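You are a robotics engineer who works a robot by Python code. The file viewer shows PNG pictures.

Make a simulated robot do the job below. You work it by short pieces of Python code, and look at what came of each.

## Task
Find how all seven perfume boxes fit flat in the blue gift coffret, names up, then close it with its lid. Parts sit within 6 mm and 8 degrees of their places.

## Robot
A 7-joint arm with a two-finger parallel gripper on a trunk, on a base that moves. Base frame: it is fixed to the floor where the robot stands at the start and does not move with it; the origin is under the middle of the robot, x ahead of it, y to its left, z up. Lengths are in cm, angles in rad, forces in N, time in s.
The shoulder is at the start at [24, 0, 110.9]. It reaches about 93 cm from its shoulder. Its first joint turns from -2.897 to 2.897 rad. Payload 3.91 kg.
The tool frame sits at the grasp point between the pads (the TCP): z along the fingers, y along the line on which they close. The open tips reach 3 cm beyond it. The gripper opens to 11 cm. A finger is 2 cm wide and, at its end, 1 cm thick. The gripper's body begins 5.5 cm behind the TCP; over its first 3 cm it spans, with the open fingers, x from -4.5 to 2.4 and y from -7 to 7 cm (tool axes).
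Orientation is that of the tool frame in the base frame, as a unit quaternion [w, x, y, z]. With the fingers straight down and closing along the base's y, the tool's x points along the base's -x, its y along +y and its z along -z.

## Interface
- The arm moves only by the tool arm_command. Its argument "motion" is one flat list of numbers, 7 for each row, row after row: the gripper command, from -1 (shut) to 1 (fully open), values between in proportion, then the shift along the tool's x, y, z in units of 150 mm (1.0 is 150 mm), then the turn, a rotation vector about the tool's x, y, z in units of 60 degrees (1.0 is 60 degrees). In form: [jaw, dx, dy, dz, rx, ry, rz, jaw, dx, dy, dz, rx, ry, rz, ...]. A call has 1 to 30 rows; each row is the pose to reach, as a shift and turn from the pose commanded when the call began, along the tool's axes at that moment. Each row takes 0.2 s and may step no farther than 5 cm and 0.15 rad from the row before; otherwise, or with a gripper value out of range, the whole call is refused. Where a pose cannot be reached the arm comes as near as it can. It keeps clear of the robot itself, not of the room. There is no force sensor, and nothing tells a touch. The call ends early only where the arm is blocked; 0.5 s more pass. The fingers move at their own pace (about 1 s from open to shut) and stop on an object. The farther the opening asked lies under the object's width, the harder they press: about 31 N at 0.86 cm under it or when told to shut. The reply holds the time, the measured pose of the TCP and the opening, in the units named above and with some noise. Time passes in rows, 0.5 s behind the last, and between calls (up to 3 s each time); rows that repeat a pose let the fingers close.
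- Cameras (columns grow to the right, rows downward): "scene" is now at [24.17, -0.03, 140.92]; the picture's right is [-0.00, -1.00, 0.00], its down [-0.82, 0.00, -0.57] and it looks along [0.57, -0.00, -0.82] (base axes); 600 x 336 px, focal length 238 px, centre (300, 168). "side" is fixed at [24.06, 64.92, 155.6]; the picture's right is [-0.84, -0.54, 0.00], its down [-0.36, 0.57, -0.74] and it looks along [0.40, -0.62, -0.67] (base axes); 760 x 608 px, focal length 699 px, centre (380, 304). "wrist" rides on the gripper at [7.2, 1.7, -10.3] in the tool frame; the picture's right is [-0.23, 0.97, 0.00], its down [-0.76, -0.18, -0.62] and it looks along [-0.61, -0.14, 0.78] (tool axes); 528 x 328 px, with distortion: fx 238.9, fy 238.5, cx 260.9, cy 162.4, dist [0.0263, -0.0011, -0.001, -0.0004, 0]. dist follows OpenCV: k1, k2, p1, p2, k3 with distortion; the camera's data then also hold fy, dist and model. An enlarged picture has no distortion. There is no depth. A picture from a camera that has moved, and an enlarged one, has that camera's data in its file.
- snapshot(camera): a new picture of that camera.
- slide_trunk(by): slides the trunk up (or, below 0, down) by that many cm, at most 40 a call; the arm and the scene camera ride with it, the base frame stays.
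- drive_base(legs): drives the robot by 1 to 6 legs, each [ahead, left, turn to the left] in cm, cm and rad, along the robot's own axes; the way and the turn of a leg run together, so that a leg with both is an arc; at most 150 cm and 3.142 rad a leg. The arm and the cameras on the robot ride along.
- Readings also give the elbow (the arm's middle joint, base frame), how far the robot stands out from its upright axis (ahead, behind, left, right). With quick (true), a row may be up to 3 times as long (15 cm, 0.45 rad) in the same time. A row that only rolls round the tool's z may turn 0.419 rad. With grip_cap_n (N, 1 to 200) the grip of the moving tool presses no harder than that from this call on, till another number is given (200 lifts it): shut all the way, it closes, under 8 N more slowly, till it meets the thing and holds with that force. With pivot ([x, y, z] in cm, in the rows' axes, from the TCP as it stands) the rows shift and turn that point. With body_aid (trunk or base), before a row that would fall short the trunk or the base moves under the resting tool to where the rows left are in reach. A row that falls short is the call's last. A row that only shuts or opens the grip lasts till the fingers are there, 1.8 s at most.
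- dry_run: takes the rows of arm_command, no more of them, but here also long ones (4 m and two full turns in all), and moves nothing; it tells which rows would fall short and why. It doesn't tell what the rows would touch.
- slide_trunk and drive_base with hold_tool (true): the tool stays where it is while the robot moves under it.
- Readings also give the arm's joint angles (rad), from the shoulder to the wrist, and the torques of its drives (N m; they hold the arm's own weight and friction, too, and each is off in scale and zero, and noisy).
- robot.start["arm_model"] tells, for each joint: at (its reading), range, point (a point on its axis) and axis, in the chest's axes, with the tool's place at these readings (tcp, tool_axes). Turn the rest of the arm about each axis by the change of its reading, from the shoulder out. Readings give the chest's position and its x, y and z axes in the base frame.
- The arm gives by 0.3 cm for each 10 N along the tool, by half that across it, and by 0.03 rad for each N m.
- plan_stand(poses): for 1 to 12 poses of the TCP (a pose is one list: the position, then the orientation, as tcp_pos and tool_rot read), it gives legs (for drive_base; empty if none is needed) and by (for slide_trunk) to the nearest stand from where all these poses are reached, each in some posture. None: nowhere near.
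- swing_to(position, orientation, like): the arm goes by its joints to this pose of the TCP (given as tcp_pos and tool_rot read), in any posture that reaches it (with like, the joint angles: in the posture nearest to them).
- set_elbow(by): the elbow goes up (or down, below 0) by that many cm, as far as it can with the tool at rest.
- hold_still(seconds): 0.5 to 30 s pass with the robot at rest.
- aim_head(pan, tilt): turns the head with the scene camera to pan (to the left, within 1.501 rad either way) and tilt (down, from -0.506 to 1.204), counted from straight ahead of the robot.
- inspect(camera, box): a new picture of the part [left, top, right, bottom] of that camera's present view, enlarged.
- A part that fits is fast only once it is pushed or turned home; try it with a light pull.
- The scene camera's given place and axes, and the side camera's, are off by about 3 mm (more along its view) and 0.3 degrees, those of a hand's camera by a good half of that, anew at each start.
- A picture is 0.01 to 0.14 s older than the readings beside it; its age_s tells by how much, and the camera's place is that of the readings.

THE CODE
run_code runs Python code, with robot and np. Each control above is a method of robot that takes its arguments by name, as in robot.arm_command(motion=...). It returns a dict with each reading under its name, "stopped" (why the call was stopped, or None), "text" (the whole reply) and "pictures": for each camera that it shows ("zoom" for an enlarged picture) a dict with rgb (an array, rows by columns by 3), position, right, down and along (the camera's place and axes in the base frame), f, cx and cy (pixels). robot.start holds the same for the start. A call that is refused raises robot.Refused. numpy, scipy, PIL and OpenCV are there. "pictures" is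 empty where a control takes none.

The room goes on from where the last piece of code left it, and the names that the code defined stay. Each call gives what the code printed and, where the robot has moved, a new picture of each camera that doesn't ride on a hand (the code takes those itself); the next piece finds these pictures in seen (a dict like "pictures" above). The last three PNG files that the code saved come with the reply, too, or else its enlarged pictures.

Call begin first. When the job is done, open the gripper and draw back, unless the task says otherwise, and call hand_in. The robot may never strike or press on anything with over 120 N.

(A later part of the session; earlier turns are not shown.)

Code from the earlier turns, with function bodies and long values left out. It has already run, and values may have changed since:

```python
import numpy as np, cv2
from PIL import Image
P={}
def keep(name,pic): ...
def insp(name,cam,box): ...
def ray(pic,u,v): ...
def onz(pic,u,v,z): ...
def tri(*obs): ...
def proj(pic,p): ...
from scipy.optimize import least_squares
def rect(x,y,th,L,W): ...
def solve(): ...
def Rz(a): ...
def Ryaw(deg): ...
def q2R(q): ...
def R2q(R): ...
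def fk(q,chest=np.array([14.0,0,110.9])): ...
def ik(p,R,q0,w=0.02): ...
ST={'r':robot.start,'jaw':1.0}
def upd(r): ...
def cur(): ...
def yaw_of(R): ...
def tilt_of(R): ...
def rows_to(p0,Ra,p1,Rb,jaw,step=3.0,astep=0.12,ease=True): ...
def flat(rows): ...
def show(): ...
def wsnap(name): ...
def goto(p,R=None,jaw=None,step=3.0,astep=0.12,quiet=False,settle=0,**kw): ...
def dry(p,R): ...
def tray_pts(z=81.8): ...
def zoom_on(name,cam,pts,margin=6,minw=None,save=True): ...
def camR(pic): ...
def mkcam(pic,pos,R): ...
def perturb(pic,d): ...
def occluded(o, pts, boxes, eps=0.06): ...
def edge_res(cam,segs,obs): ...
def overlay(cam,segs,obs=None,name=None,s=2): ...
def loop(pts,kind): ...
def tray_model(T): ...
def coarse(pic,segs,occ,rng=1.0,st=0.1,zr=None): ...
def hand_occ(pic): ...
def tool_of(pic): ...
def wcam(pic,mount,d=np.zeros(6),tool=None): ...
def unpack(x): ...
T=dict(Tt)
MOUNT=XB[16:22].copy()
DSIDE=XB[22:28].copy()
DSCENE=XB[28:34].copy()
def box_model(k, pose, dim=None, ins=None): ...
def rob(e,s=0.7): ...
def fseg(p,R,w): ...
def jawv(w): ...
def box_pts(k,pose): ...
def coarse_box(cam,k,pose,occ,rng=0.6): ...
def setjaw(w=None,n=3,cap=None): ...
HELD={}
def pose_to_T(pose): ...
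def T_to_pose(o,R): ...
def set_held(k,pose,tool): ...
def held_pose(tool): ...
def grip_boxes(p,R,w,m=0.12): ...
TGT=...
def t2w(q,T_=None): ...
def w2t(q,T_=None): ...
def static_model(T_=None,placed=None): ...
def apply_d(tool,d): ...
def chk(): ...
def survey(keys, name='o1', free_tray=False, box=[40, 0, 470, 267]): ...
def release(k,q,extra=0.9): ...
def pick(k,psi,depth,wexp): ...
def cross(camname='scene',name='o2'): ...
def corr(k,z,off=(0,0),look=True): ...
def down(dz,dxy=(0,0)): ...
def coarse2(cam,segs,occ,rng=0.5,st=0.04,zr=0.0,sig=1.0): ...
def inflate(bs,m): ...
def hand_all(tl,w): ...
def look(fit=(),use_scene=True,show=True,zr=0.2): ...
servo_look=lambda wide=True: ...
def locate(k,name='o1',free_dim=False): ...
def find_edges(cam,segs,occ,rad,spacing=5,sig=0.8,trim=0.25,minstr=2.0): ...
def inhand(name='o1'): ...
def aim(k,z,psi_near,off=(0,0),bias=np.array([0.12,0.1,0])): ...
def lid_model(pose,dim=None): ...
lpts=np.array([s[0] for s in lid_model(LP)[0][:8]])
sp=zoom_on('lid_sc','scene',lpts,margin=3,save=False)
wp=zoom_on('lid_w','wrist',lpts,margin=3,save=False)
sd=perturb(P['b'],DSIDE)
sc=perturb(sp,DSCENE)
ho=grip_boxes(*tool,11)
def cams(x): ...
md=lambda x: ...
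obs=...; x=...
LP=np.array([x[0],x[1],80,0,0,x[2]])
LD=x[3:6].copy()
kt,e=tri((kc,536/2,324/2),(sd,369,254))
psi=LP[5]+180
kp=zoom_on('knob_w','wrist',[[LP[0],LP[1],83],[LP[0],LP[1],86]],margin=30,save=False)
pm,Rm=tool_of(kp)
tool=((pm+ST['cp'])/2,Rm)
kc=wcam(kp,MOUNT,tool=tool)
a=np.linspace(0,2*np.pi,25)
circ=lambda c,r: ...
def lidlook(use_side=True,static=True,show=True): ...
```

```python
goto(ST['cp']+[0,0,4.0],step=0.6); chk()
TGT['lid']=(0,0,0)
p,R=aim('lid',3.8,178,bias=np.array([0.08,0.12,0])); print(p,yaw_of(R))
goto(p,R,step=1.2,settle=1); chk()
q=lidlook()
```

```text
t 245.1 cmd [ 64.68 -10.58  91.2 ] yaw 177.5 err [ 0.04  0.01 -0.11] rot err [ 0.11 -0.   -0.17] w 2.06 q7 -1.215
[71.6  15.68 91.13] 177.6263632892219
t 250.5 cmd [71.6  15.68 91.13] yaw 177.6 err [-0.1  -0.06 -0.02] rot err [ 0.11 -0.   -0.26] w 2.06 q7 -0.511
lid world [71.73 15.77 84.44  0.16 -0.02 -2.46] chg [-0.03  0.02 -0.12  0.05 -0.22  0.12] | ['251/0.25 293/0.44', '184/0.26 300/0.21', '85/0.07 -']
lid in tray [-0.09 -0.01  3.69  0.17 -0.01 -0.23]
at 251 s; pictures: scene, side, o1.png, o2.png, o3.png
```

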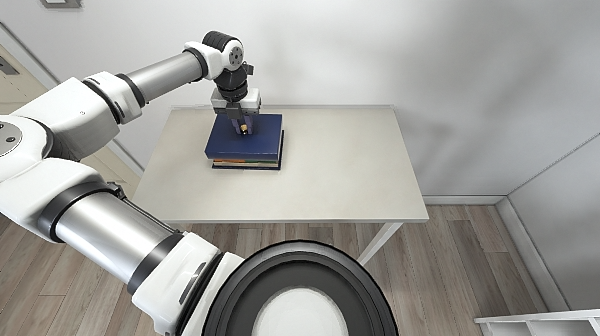

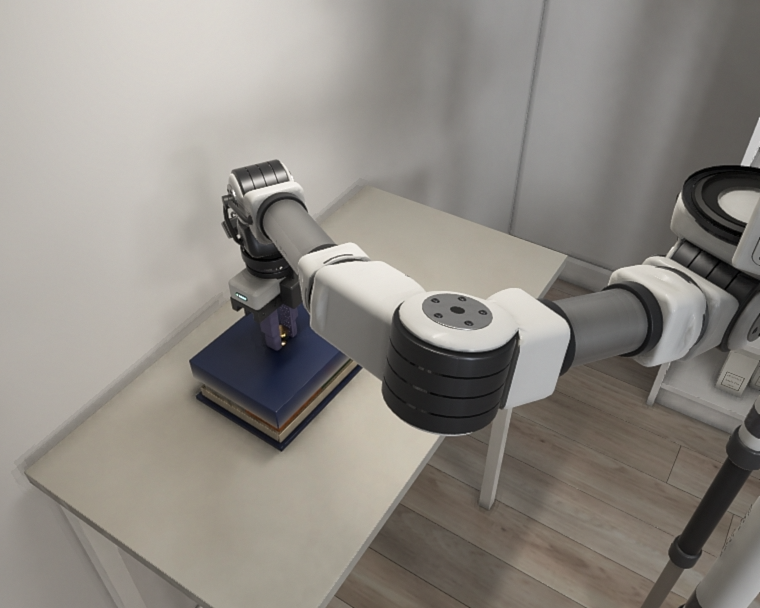

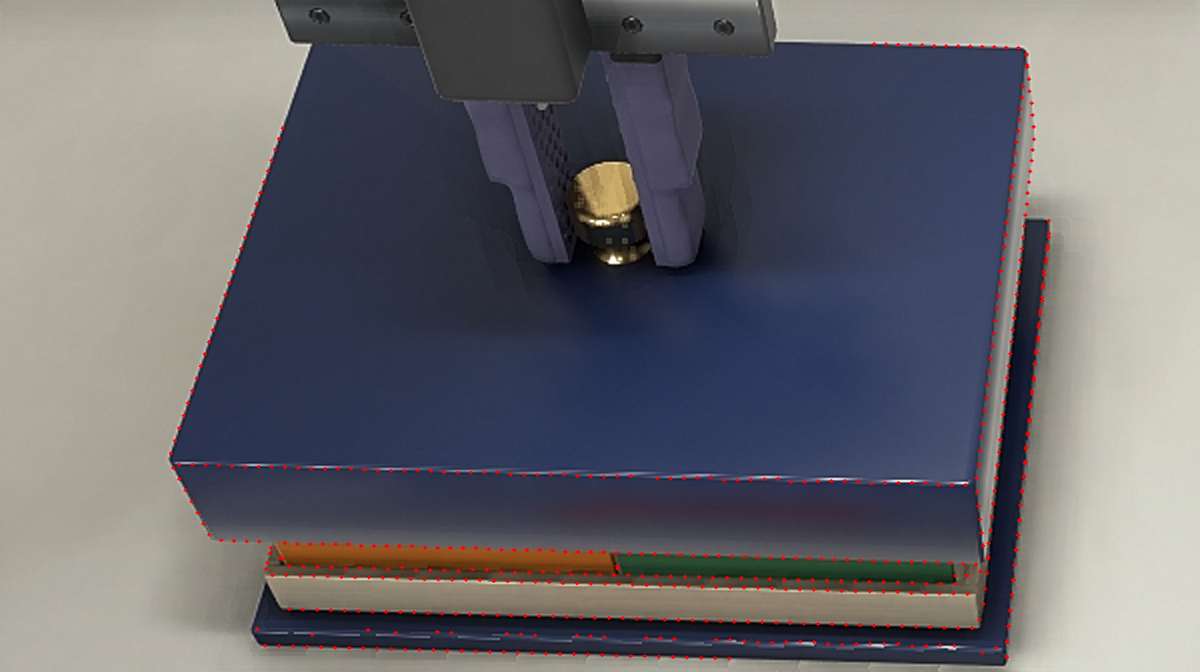

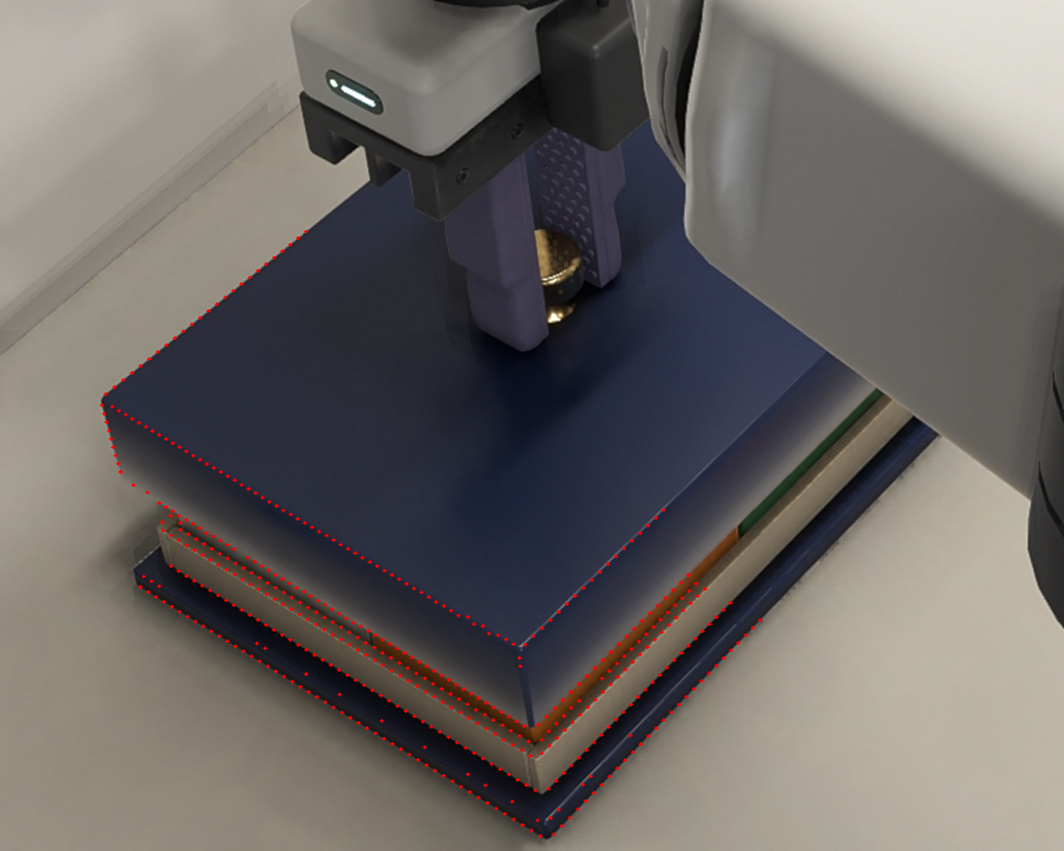

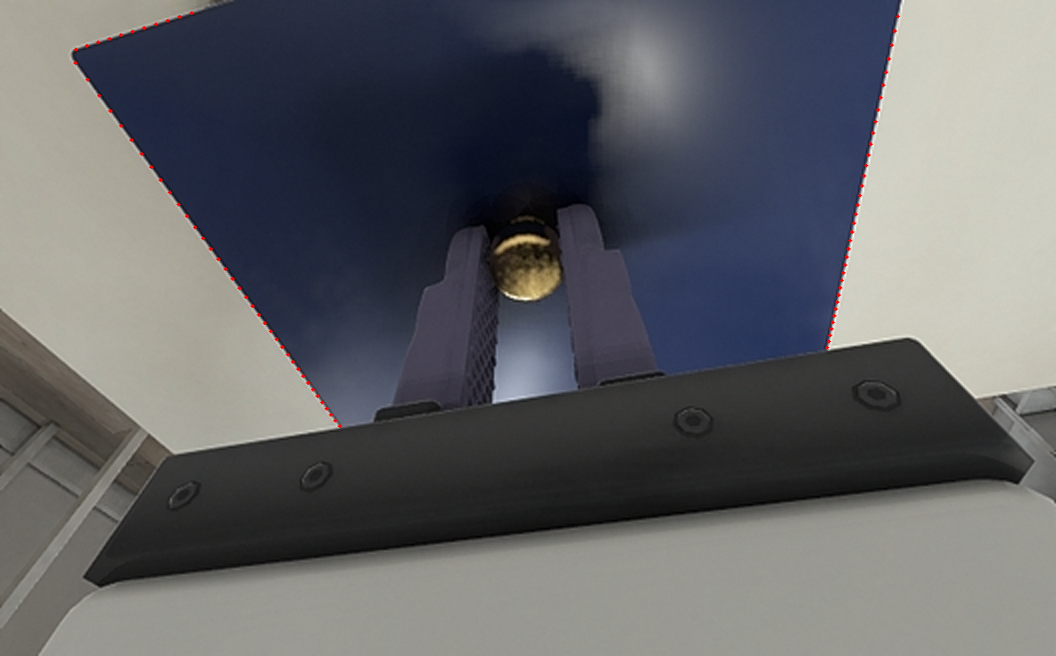

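```python
def lcorr(q,z,yaw=True):
    d=Rz(np.radians(T['th']))@np.array([-q[0],-q[1],z-q[2]])
    goto(ST['cp']+d,Rz(np.radians(-q[5] if yaw else 0))@ST['cR'],step=0.35,settle=1); chk(); print(ST['r']['joint torques'])
    return lidlook()
q=lcorr(q,2.9)
q=lcorr(q,1.85)
```

```text
t 251.8 cmd [71.69 15.69 90.34] yaw 177.9 err [ 0.04 -0.01 -0.02] rot err [ 0.11 -0.    0.08] w 2.06 q7 -0.522
[-0.13, 16.98, -8.05, -3.16, -0.05, -0.16, -0.16]
lid world [71.83 15.77 83.58  0.24 -0.03 -1.94] chg [-0.04 -0.02 -0.11  0.06 -0.   -0.14] | ['250/0.17 234/0.46', '188/0.18 229/0.25', '85/0.03 -']
lid in tray [ 0.02 -0.02  2.83  0.25 -0.02  0.29]
t 253.2 cmd [71.67 15.71 89.35] yaw 177.6 err [ 0.12 -0.01 -0.01] rot err [ 0.    0.11 -0.2 ] w 2.06 q7 -0.515
[-0.95, 16.61, -7.95, -3.05, 0.0, -0.08, -0.16]
lid world [71.86 15.76 82.74  0.03  0.06 -2.5 ] chg [ 0.04 -0.03 -0.05 -0.11  0.05 -0.04] | ['254/0.22 165/0.22', '189/0.35 173/0.10', '85/0.04 -']
lid in tray [ 0.05 -0.03  1.99  0.02  0.06 -0.27]
at 253 s; pictures: scene, side, o1.png, o2.png, o3.png
```

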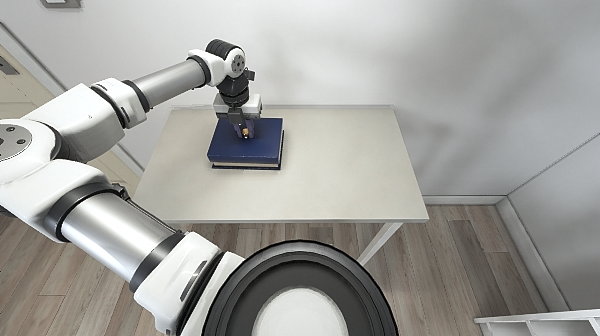

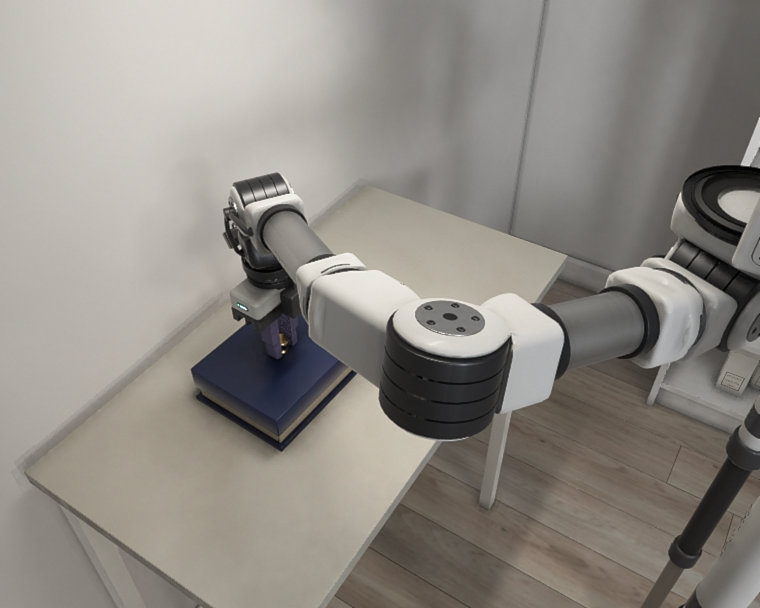

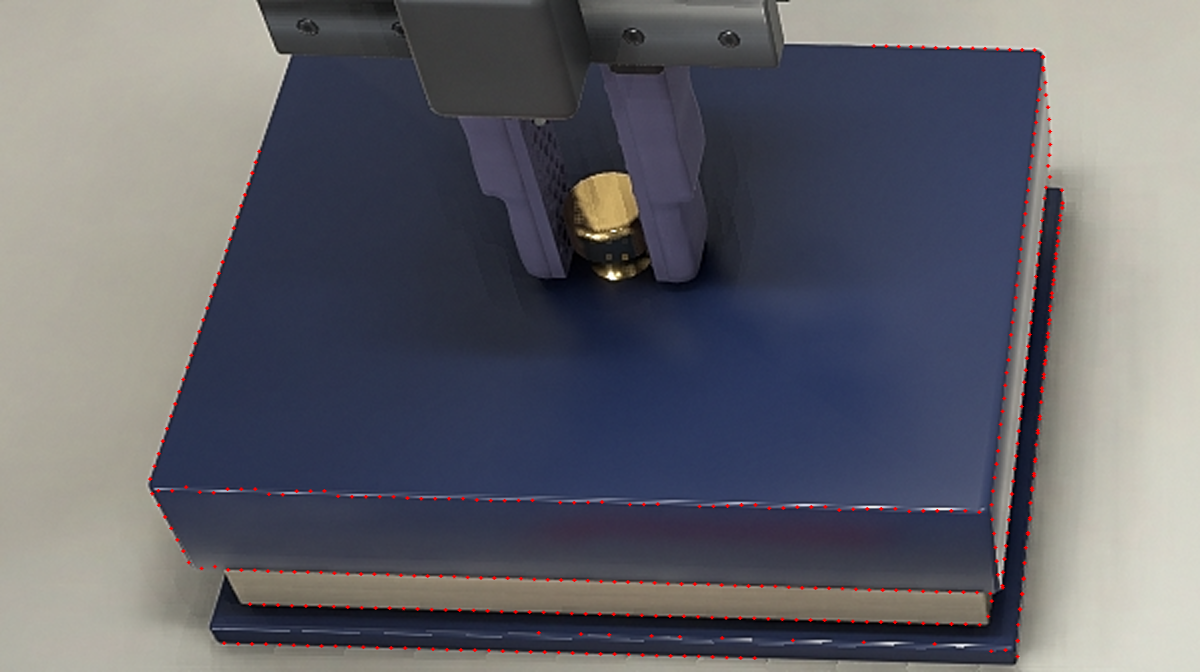

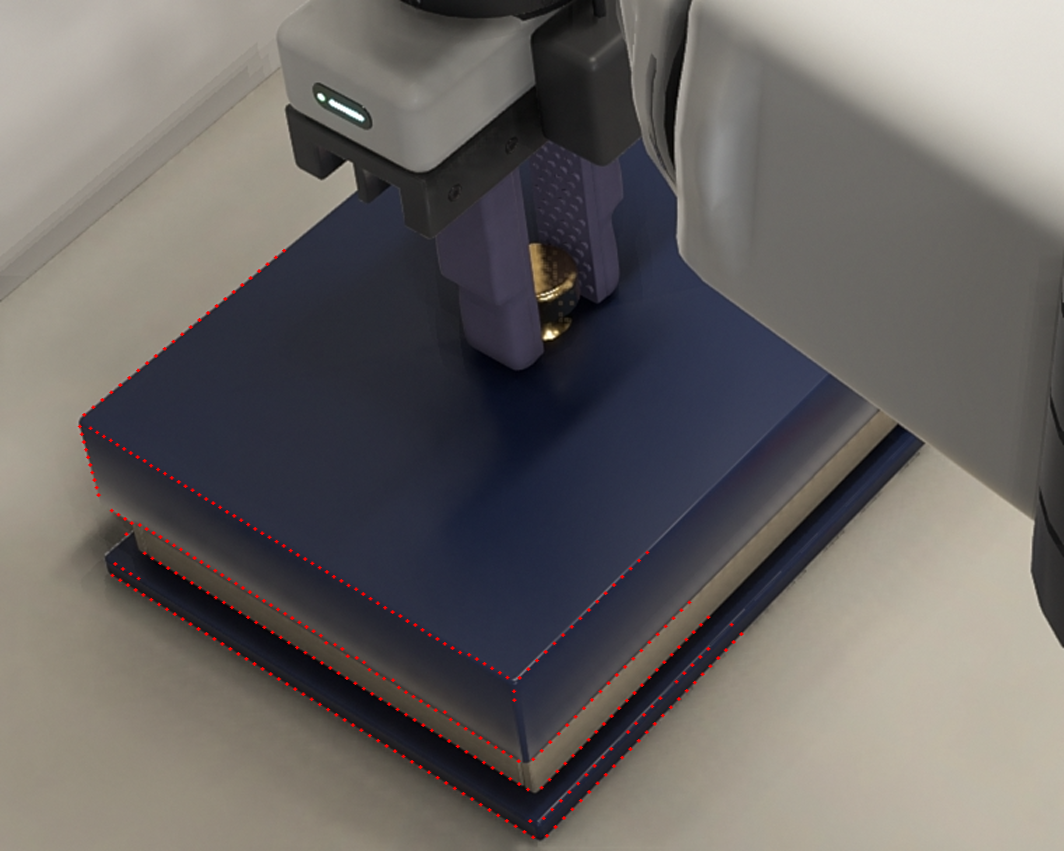

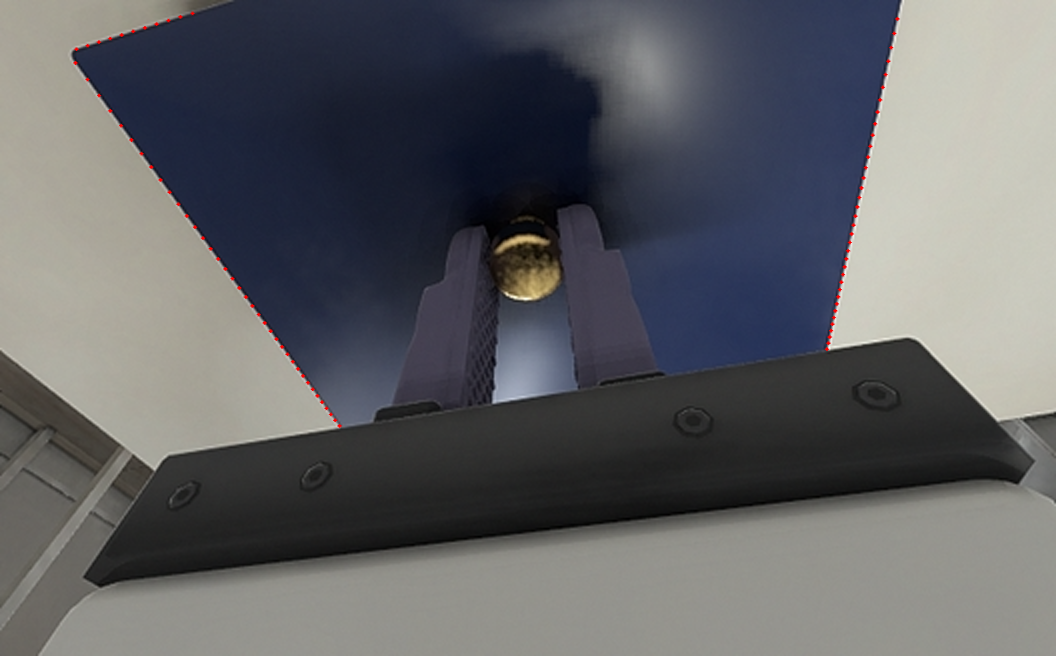

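```python
qq=q.copy(); qq[5]*=0.5; qq[:2]*=0.6
q=lcorr(qq,1.2)
```

```text
t 254.5 cmd [71.65 15.72 88.56] yaw 177.7 err [ 0.14  0.04 -0.02] rot err [ 0.    0.11 -0.33] w 2.06 q7 -0.517
[-0.53, 17.24, -8.09, -2.86, -0.03, -0.08, -0.23]
lid world [71.85 15.84 81.93  0.21  0.1  -2.42] chg [-0.01  0.05  0.01  0.15  0.01  0.04] | ['249/0.15 190/0.27', '196/0.30 119/0.15', '83/0.03 -']
lid in tray [ 0.03  0.06  1.18  0.2   0.11 -0.19]
at 255 s; pictures: scene, side, o1.png, o2.png, o3.png
```

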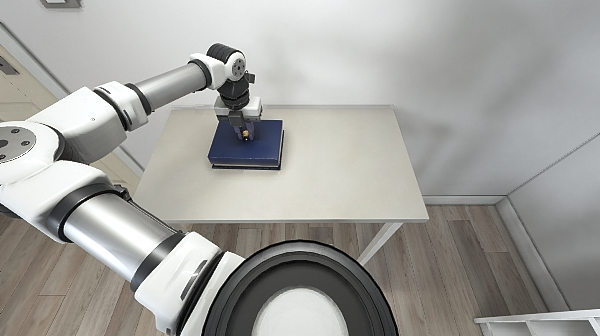

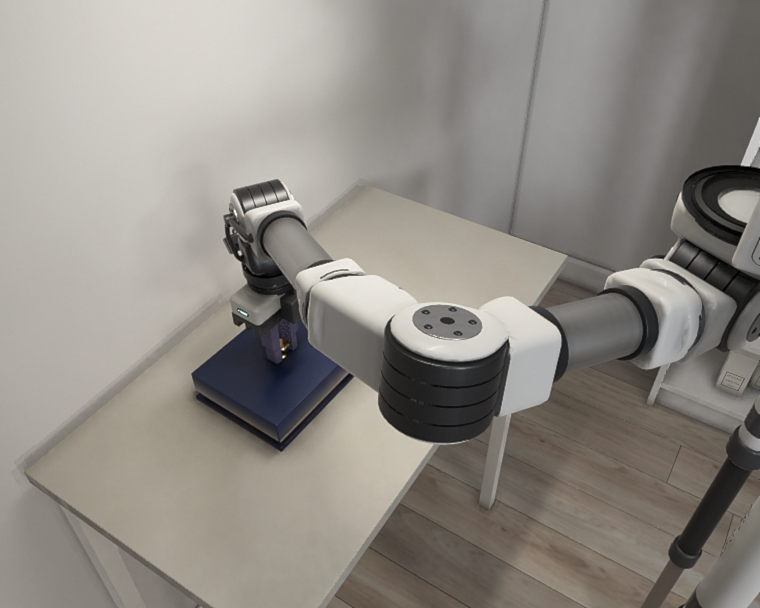

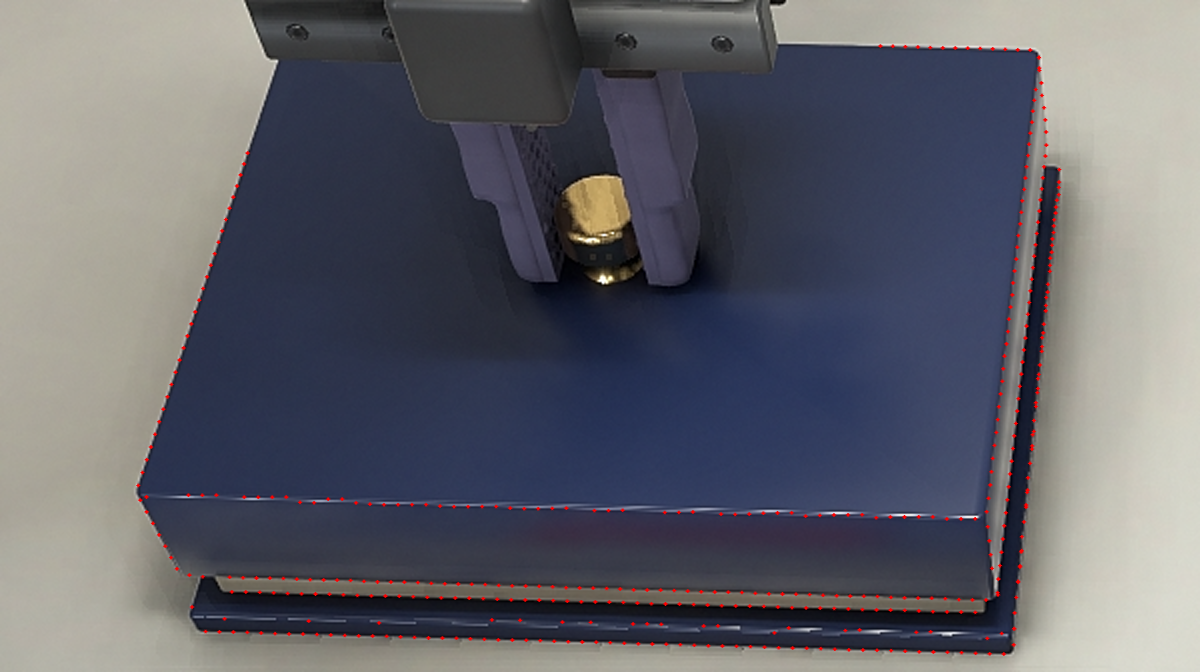

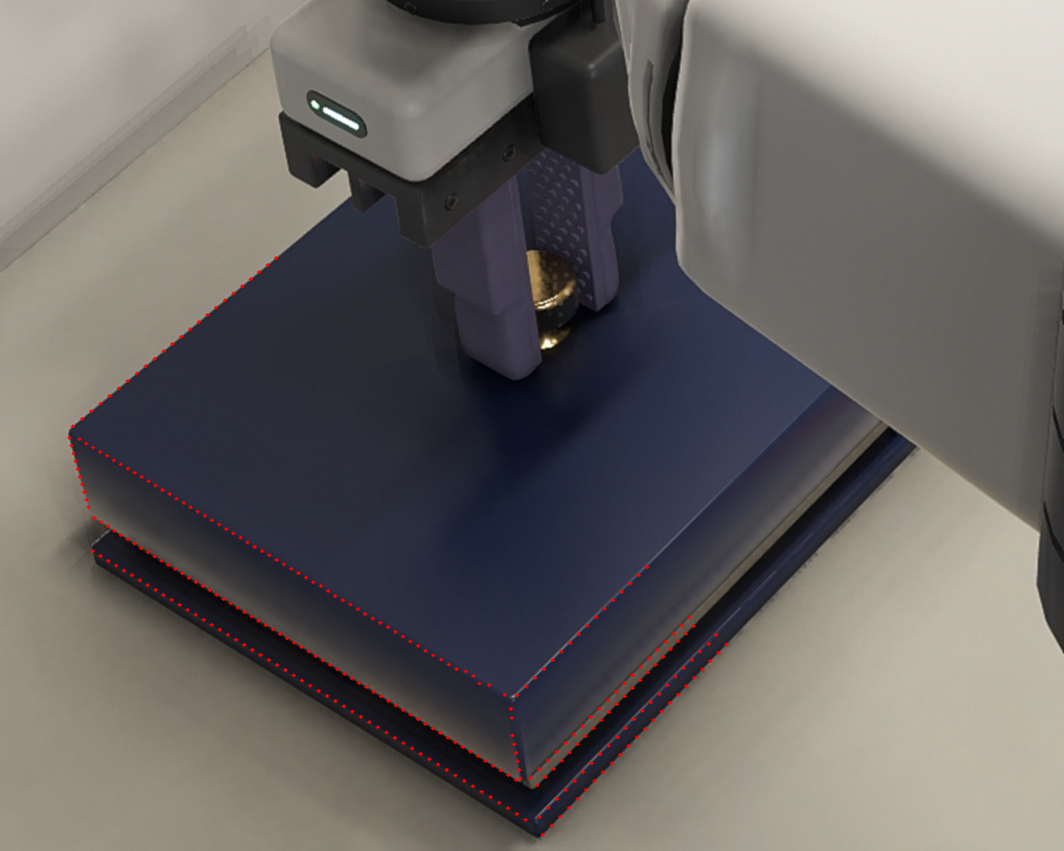

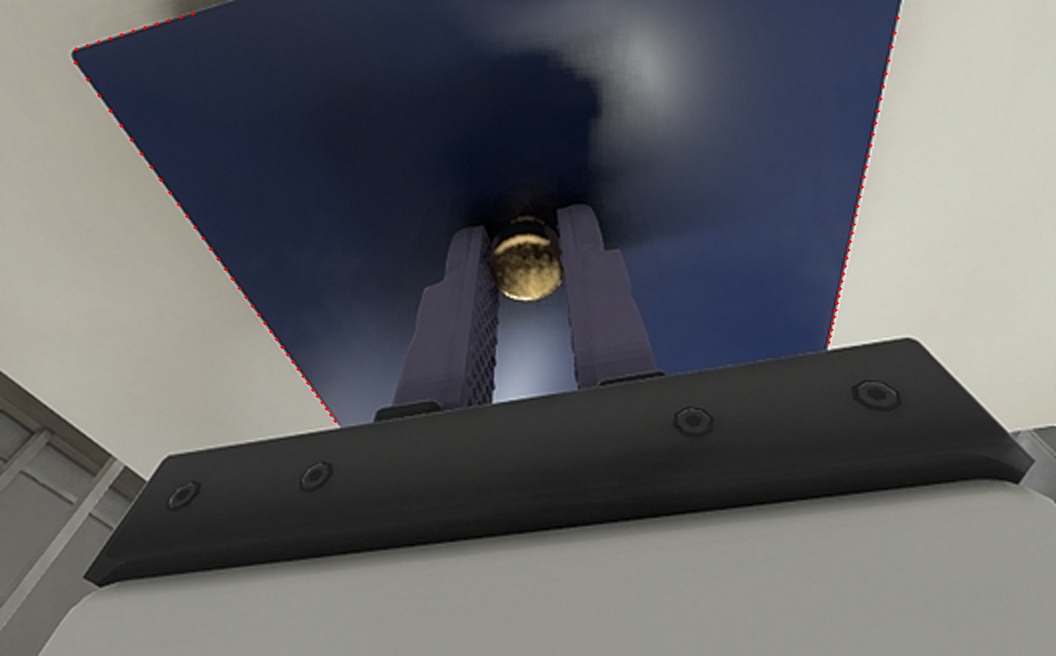

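```python
qq=q.copy(); qq[5]*=0.5; qq[:2]*=0.6
q=lcorr(qq,0.4)
qq=q.copy(); qq[5]*=0.3; qq[:2]*=0.5
q=lcorr(qq,0.0)
goto(ST['cp']+[0,0,-0.3],step=0.1,settle=3); print(ST['r']['joint torques'])
q=lidlook()
```

```text
t 255.8 cmd [71.62 15.69 87.78] yaw 177.8 err [-0.02 -0.13  0.  ] rot err [0.12 0.11 0.15] w 2.06 q7 -0.531
[-0.69, 17.81, -7.99, -2.34, -0.08, -0.08, -0.15]
lid world [71.79 15.72 81.14  0.3   0.08 -1.97] chg [-0.03 -0.06 -0.07  0.09  0.05  0.01] | ['74/0.52 173/0.37', '188/0.17 87/0.11', '80/0.06 3/0.67']
lid in tray [-0.03 -0.07  0.4   0.3   0.09  0.27]
t 256.5 cmd [71.64 15.73 87.38] yaw 177.7 err [ 0.02 -0.12  0.07] rot err [0.12 0.11 0.23] w 2.06 q7 -0.532
[-0.34, 17.01, -8.48, -2.23, -0.01, -0.15, -0.23]
lid world [71.76 15.73 80.81  0.14  0.09 -1.92] chg [-0.02 -0.    0.01 -0.21 -0.06  0.04] | ['139/0.27 131/0.26', '189/0.17 89/0.16', '82/0.05 2/1.61']
lid in tray [-0.05 -0.06  0.06  0.13  0.09  0.31]
t 258.2 cmd [71.64 15.73 87.08] yaw 177.7 err [ 0.02 -0.11  0.34] rot err [0.12 0.11 0.23] w 2.06 q7 -0.531
[-1.68, 16.14, -6.11, -2.74, 0.29, 0.01, -0.17]
lid world [71.79 15.71 80.73  0.12  0.02 -1.95] chg [-0.01 -0.03  0.1  -0.02  0.   -0.01] | ['128/0.33 124/0.24', '186/0.21 126/0.35', '81/0.05 3/1.02']
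lid in tray [-0.02 -0.07 -0.01  0.12  0.03  0.29]
at 258 s; pictures: scene, side, o1.png, o2.png, o3.png
```

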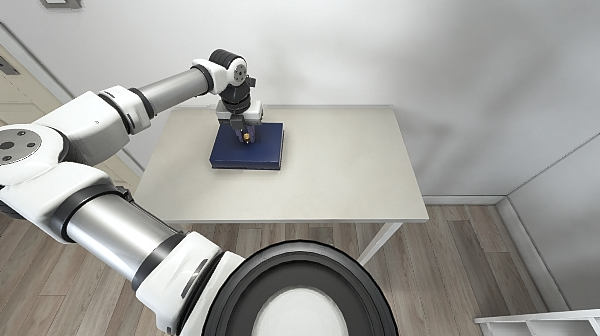

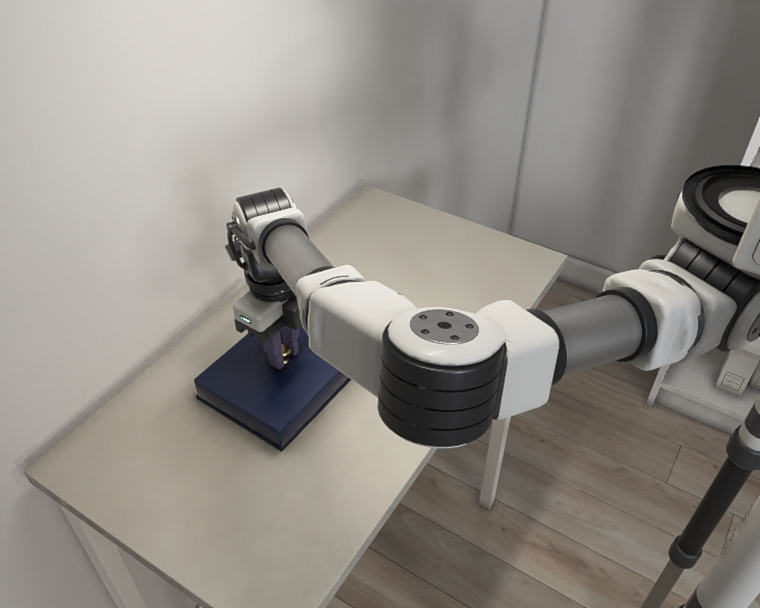

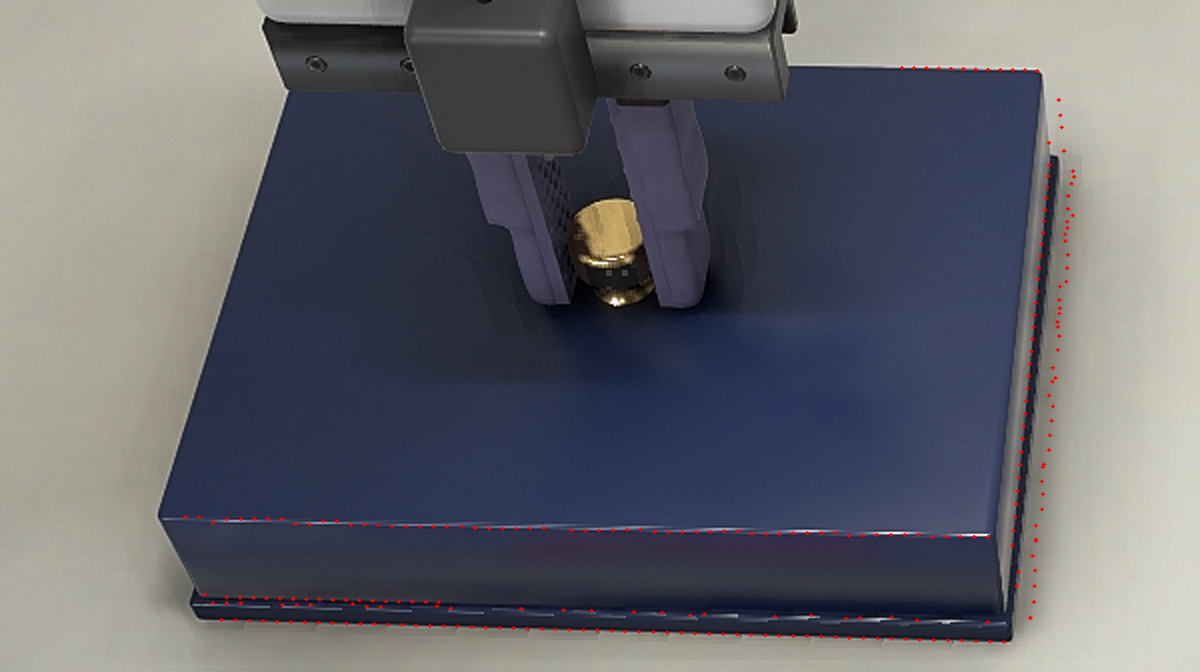

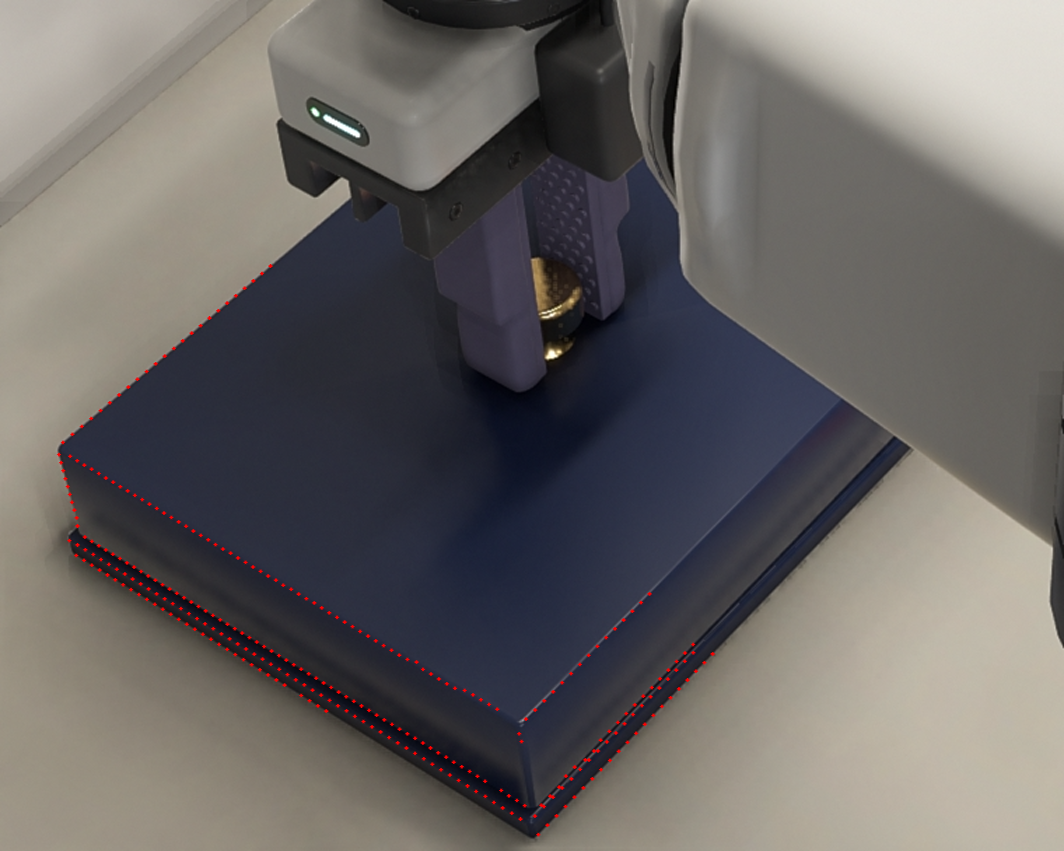

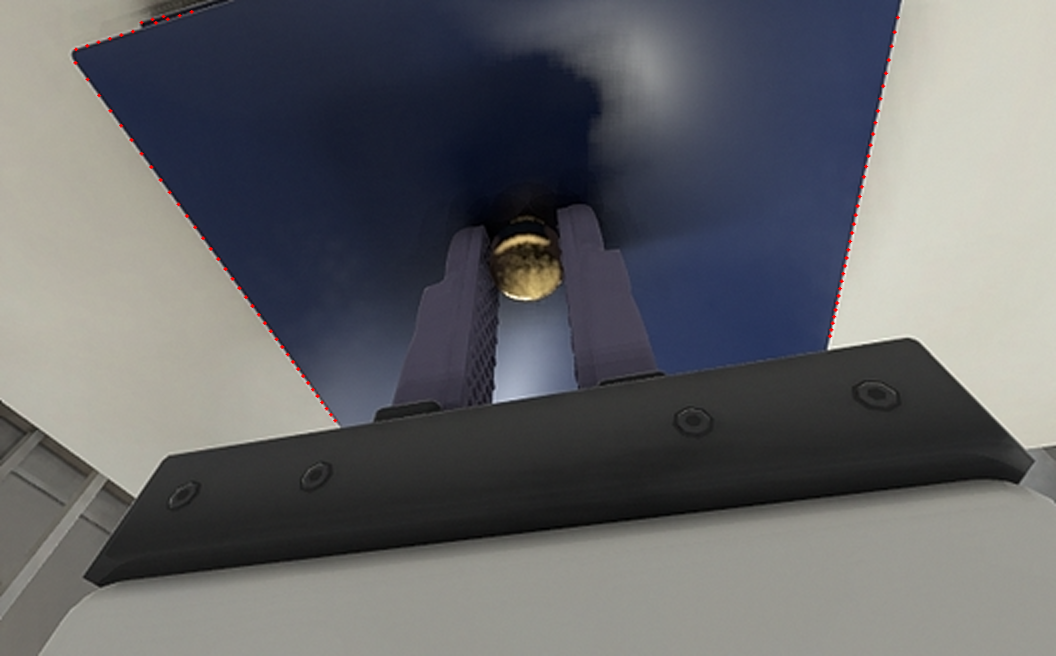

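```python
goto(ST['cp']+[0,0,-0.3],step=0.1,settle=3); print(ST['r']['joint torques'])
q=lidlook(show=False)
goto(ST['cp']+[0,0,0.5],step=0.2,settle=1)
LW=held_pose(ST['true'])
setjaw(5.0,n=2); HELD.clear()
goto(ST['cp']+[0,0,10],step=1.5)
goto((64,-5,103),90,jaw=1)
goto((56,-26,104),20)
r=upd(robot.hold_still(seconds=2))
ST['scene']=robot.snapshot(camera='scene')['pictures']['scene']
dp=zoom_on('final_side','side',np.r_[tray_pts(80),tray_pts(85)],margin=4)
cam=perturb(dp,DSIDE); x=np.r_[LW[:3],0,0,LW[5]]
for rad in [5,3,2]:
    sg,oc=lid_model(x); ob=find_edges(cam,sg,oc,rad,spacing=6,minstr=1.5)
    x=least_squares(lambda x:np.r_[rob(edge_res(cam,lid_model(x)[0],ob)),(x-LW)/[.3,.3,.1,1,1,1]],x).x
print('lid in tray',w2t(x),len(ob))
```

```text
t 259.9 cmd [71.64 15.73 86.78] yaw 177.7 err [ 0.02 -0.11  0.64] rot err [ 0.11 -0.    0.23] w 2.06 q7 -0.531
[-1.41, 13.9, -3.85, -2.31, 0.35, -0.06, -0.2]
lid world [71.82 15.69 80.68  0.23  0.01 -1.95] chg [-0.01 -0.09  0.13  0.16  0.06 -0.01] | ['220/0.20 127/0.20', '189/0.18 93/0.18', '77/0.04 4/0.33']
lid in tray [ 0.01 -0.09 -0.07  0.23  0.02  0.29]
t 261.2 cmd [71.64 15.73 87.28] yaw 177.7 err [ 0.02 -0.11  0.14] rot err [ 0.11 -0.    0.23] w 2.06 q7 -0.532
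width 4.99
t 264.7 cmd [71.64 15.73 97.28] yaw 177.7 err [0.06 0.   0.05] rot err [ 0.11 -0.    0.23] w 4.99 q7 -0.49
t 268.2 cmd [ 64.  -5. 103.] yaw 90.0 err [-0.08  0.05 -0.01] rot err [0.24 0.08 0.  ] w 11.01 q7 0.429
t 271.3 cmd [ 56. -26. 104.] yaw 20.0 err [-0.09  0.07 -0.07] rot err [-0.09 -0.13  0.04] w 11.01 q7 1.101
lid in tray [-0.05 -0.08  0.06  0.09  0.08  0.23] 359
at 273 s; pictures: scene, side, final_side.png
```

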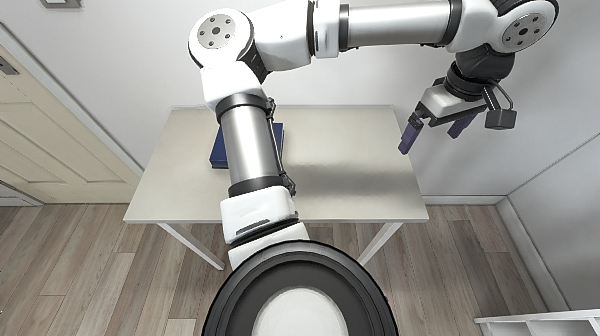

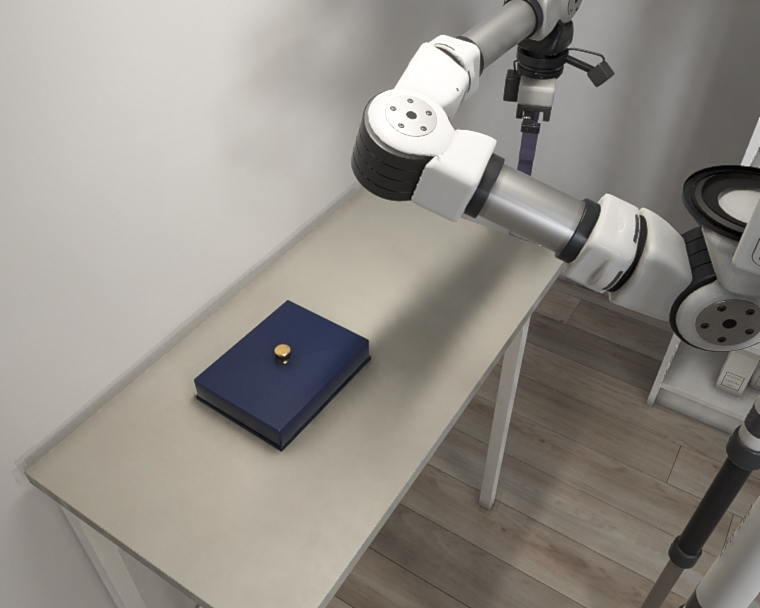

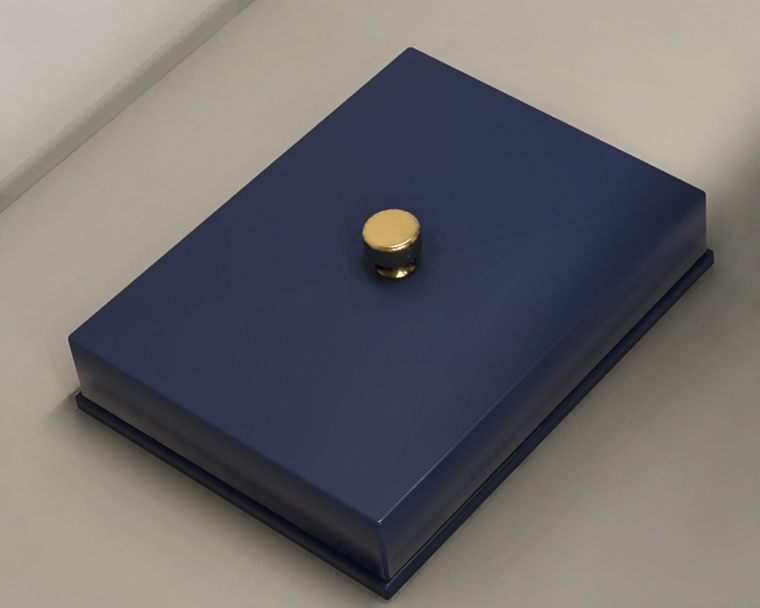

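Request:
hand_in()

```text
Handed in.
```

```
Musk  | Saffron  | # | Myrrh
Musk  | Vetiver      | Myrrh
Amber      | Fig     | Myrrh
Amber      | Cedar
```

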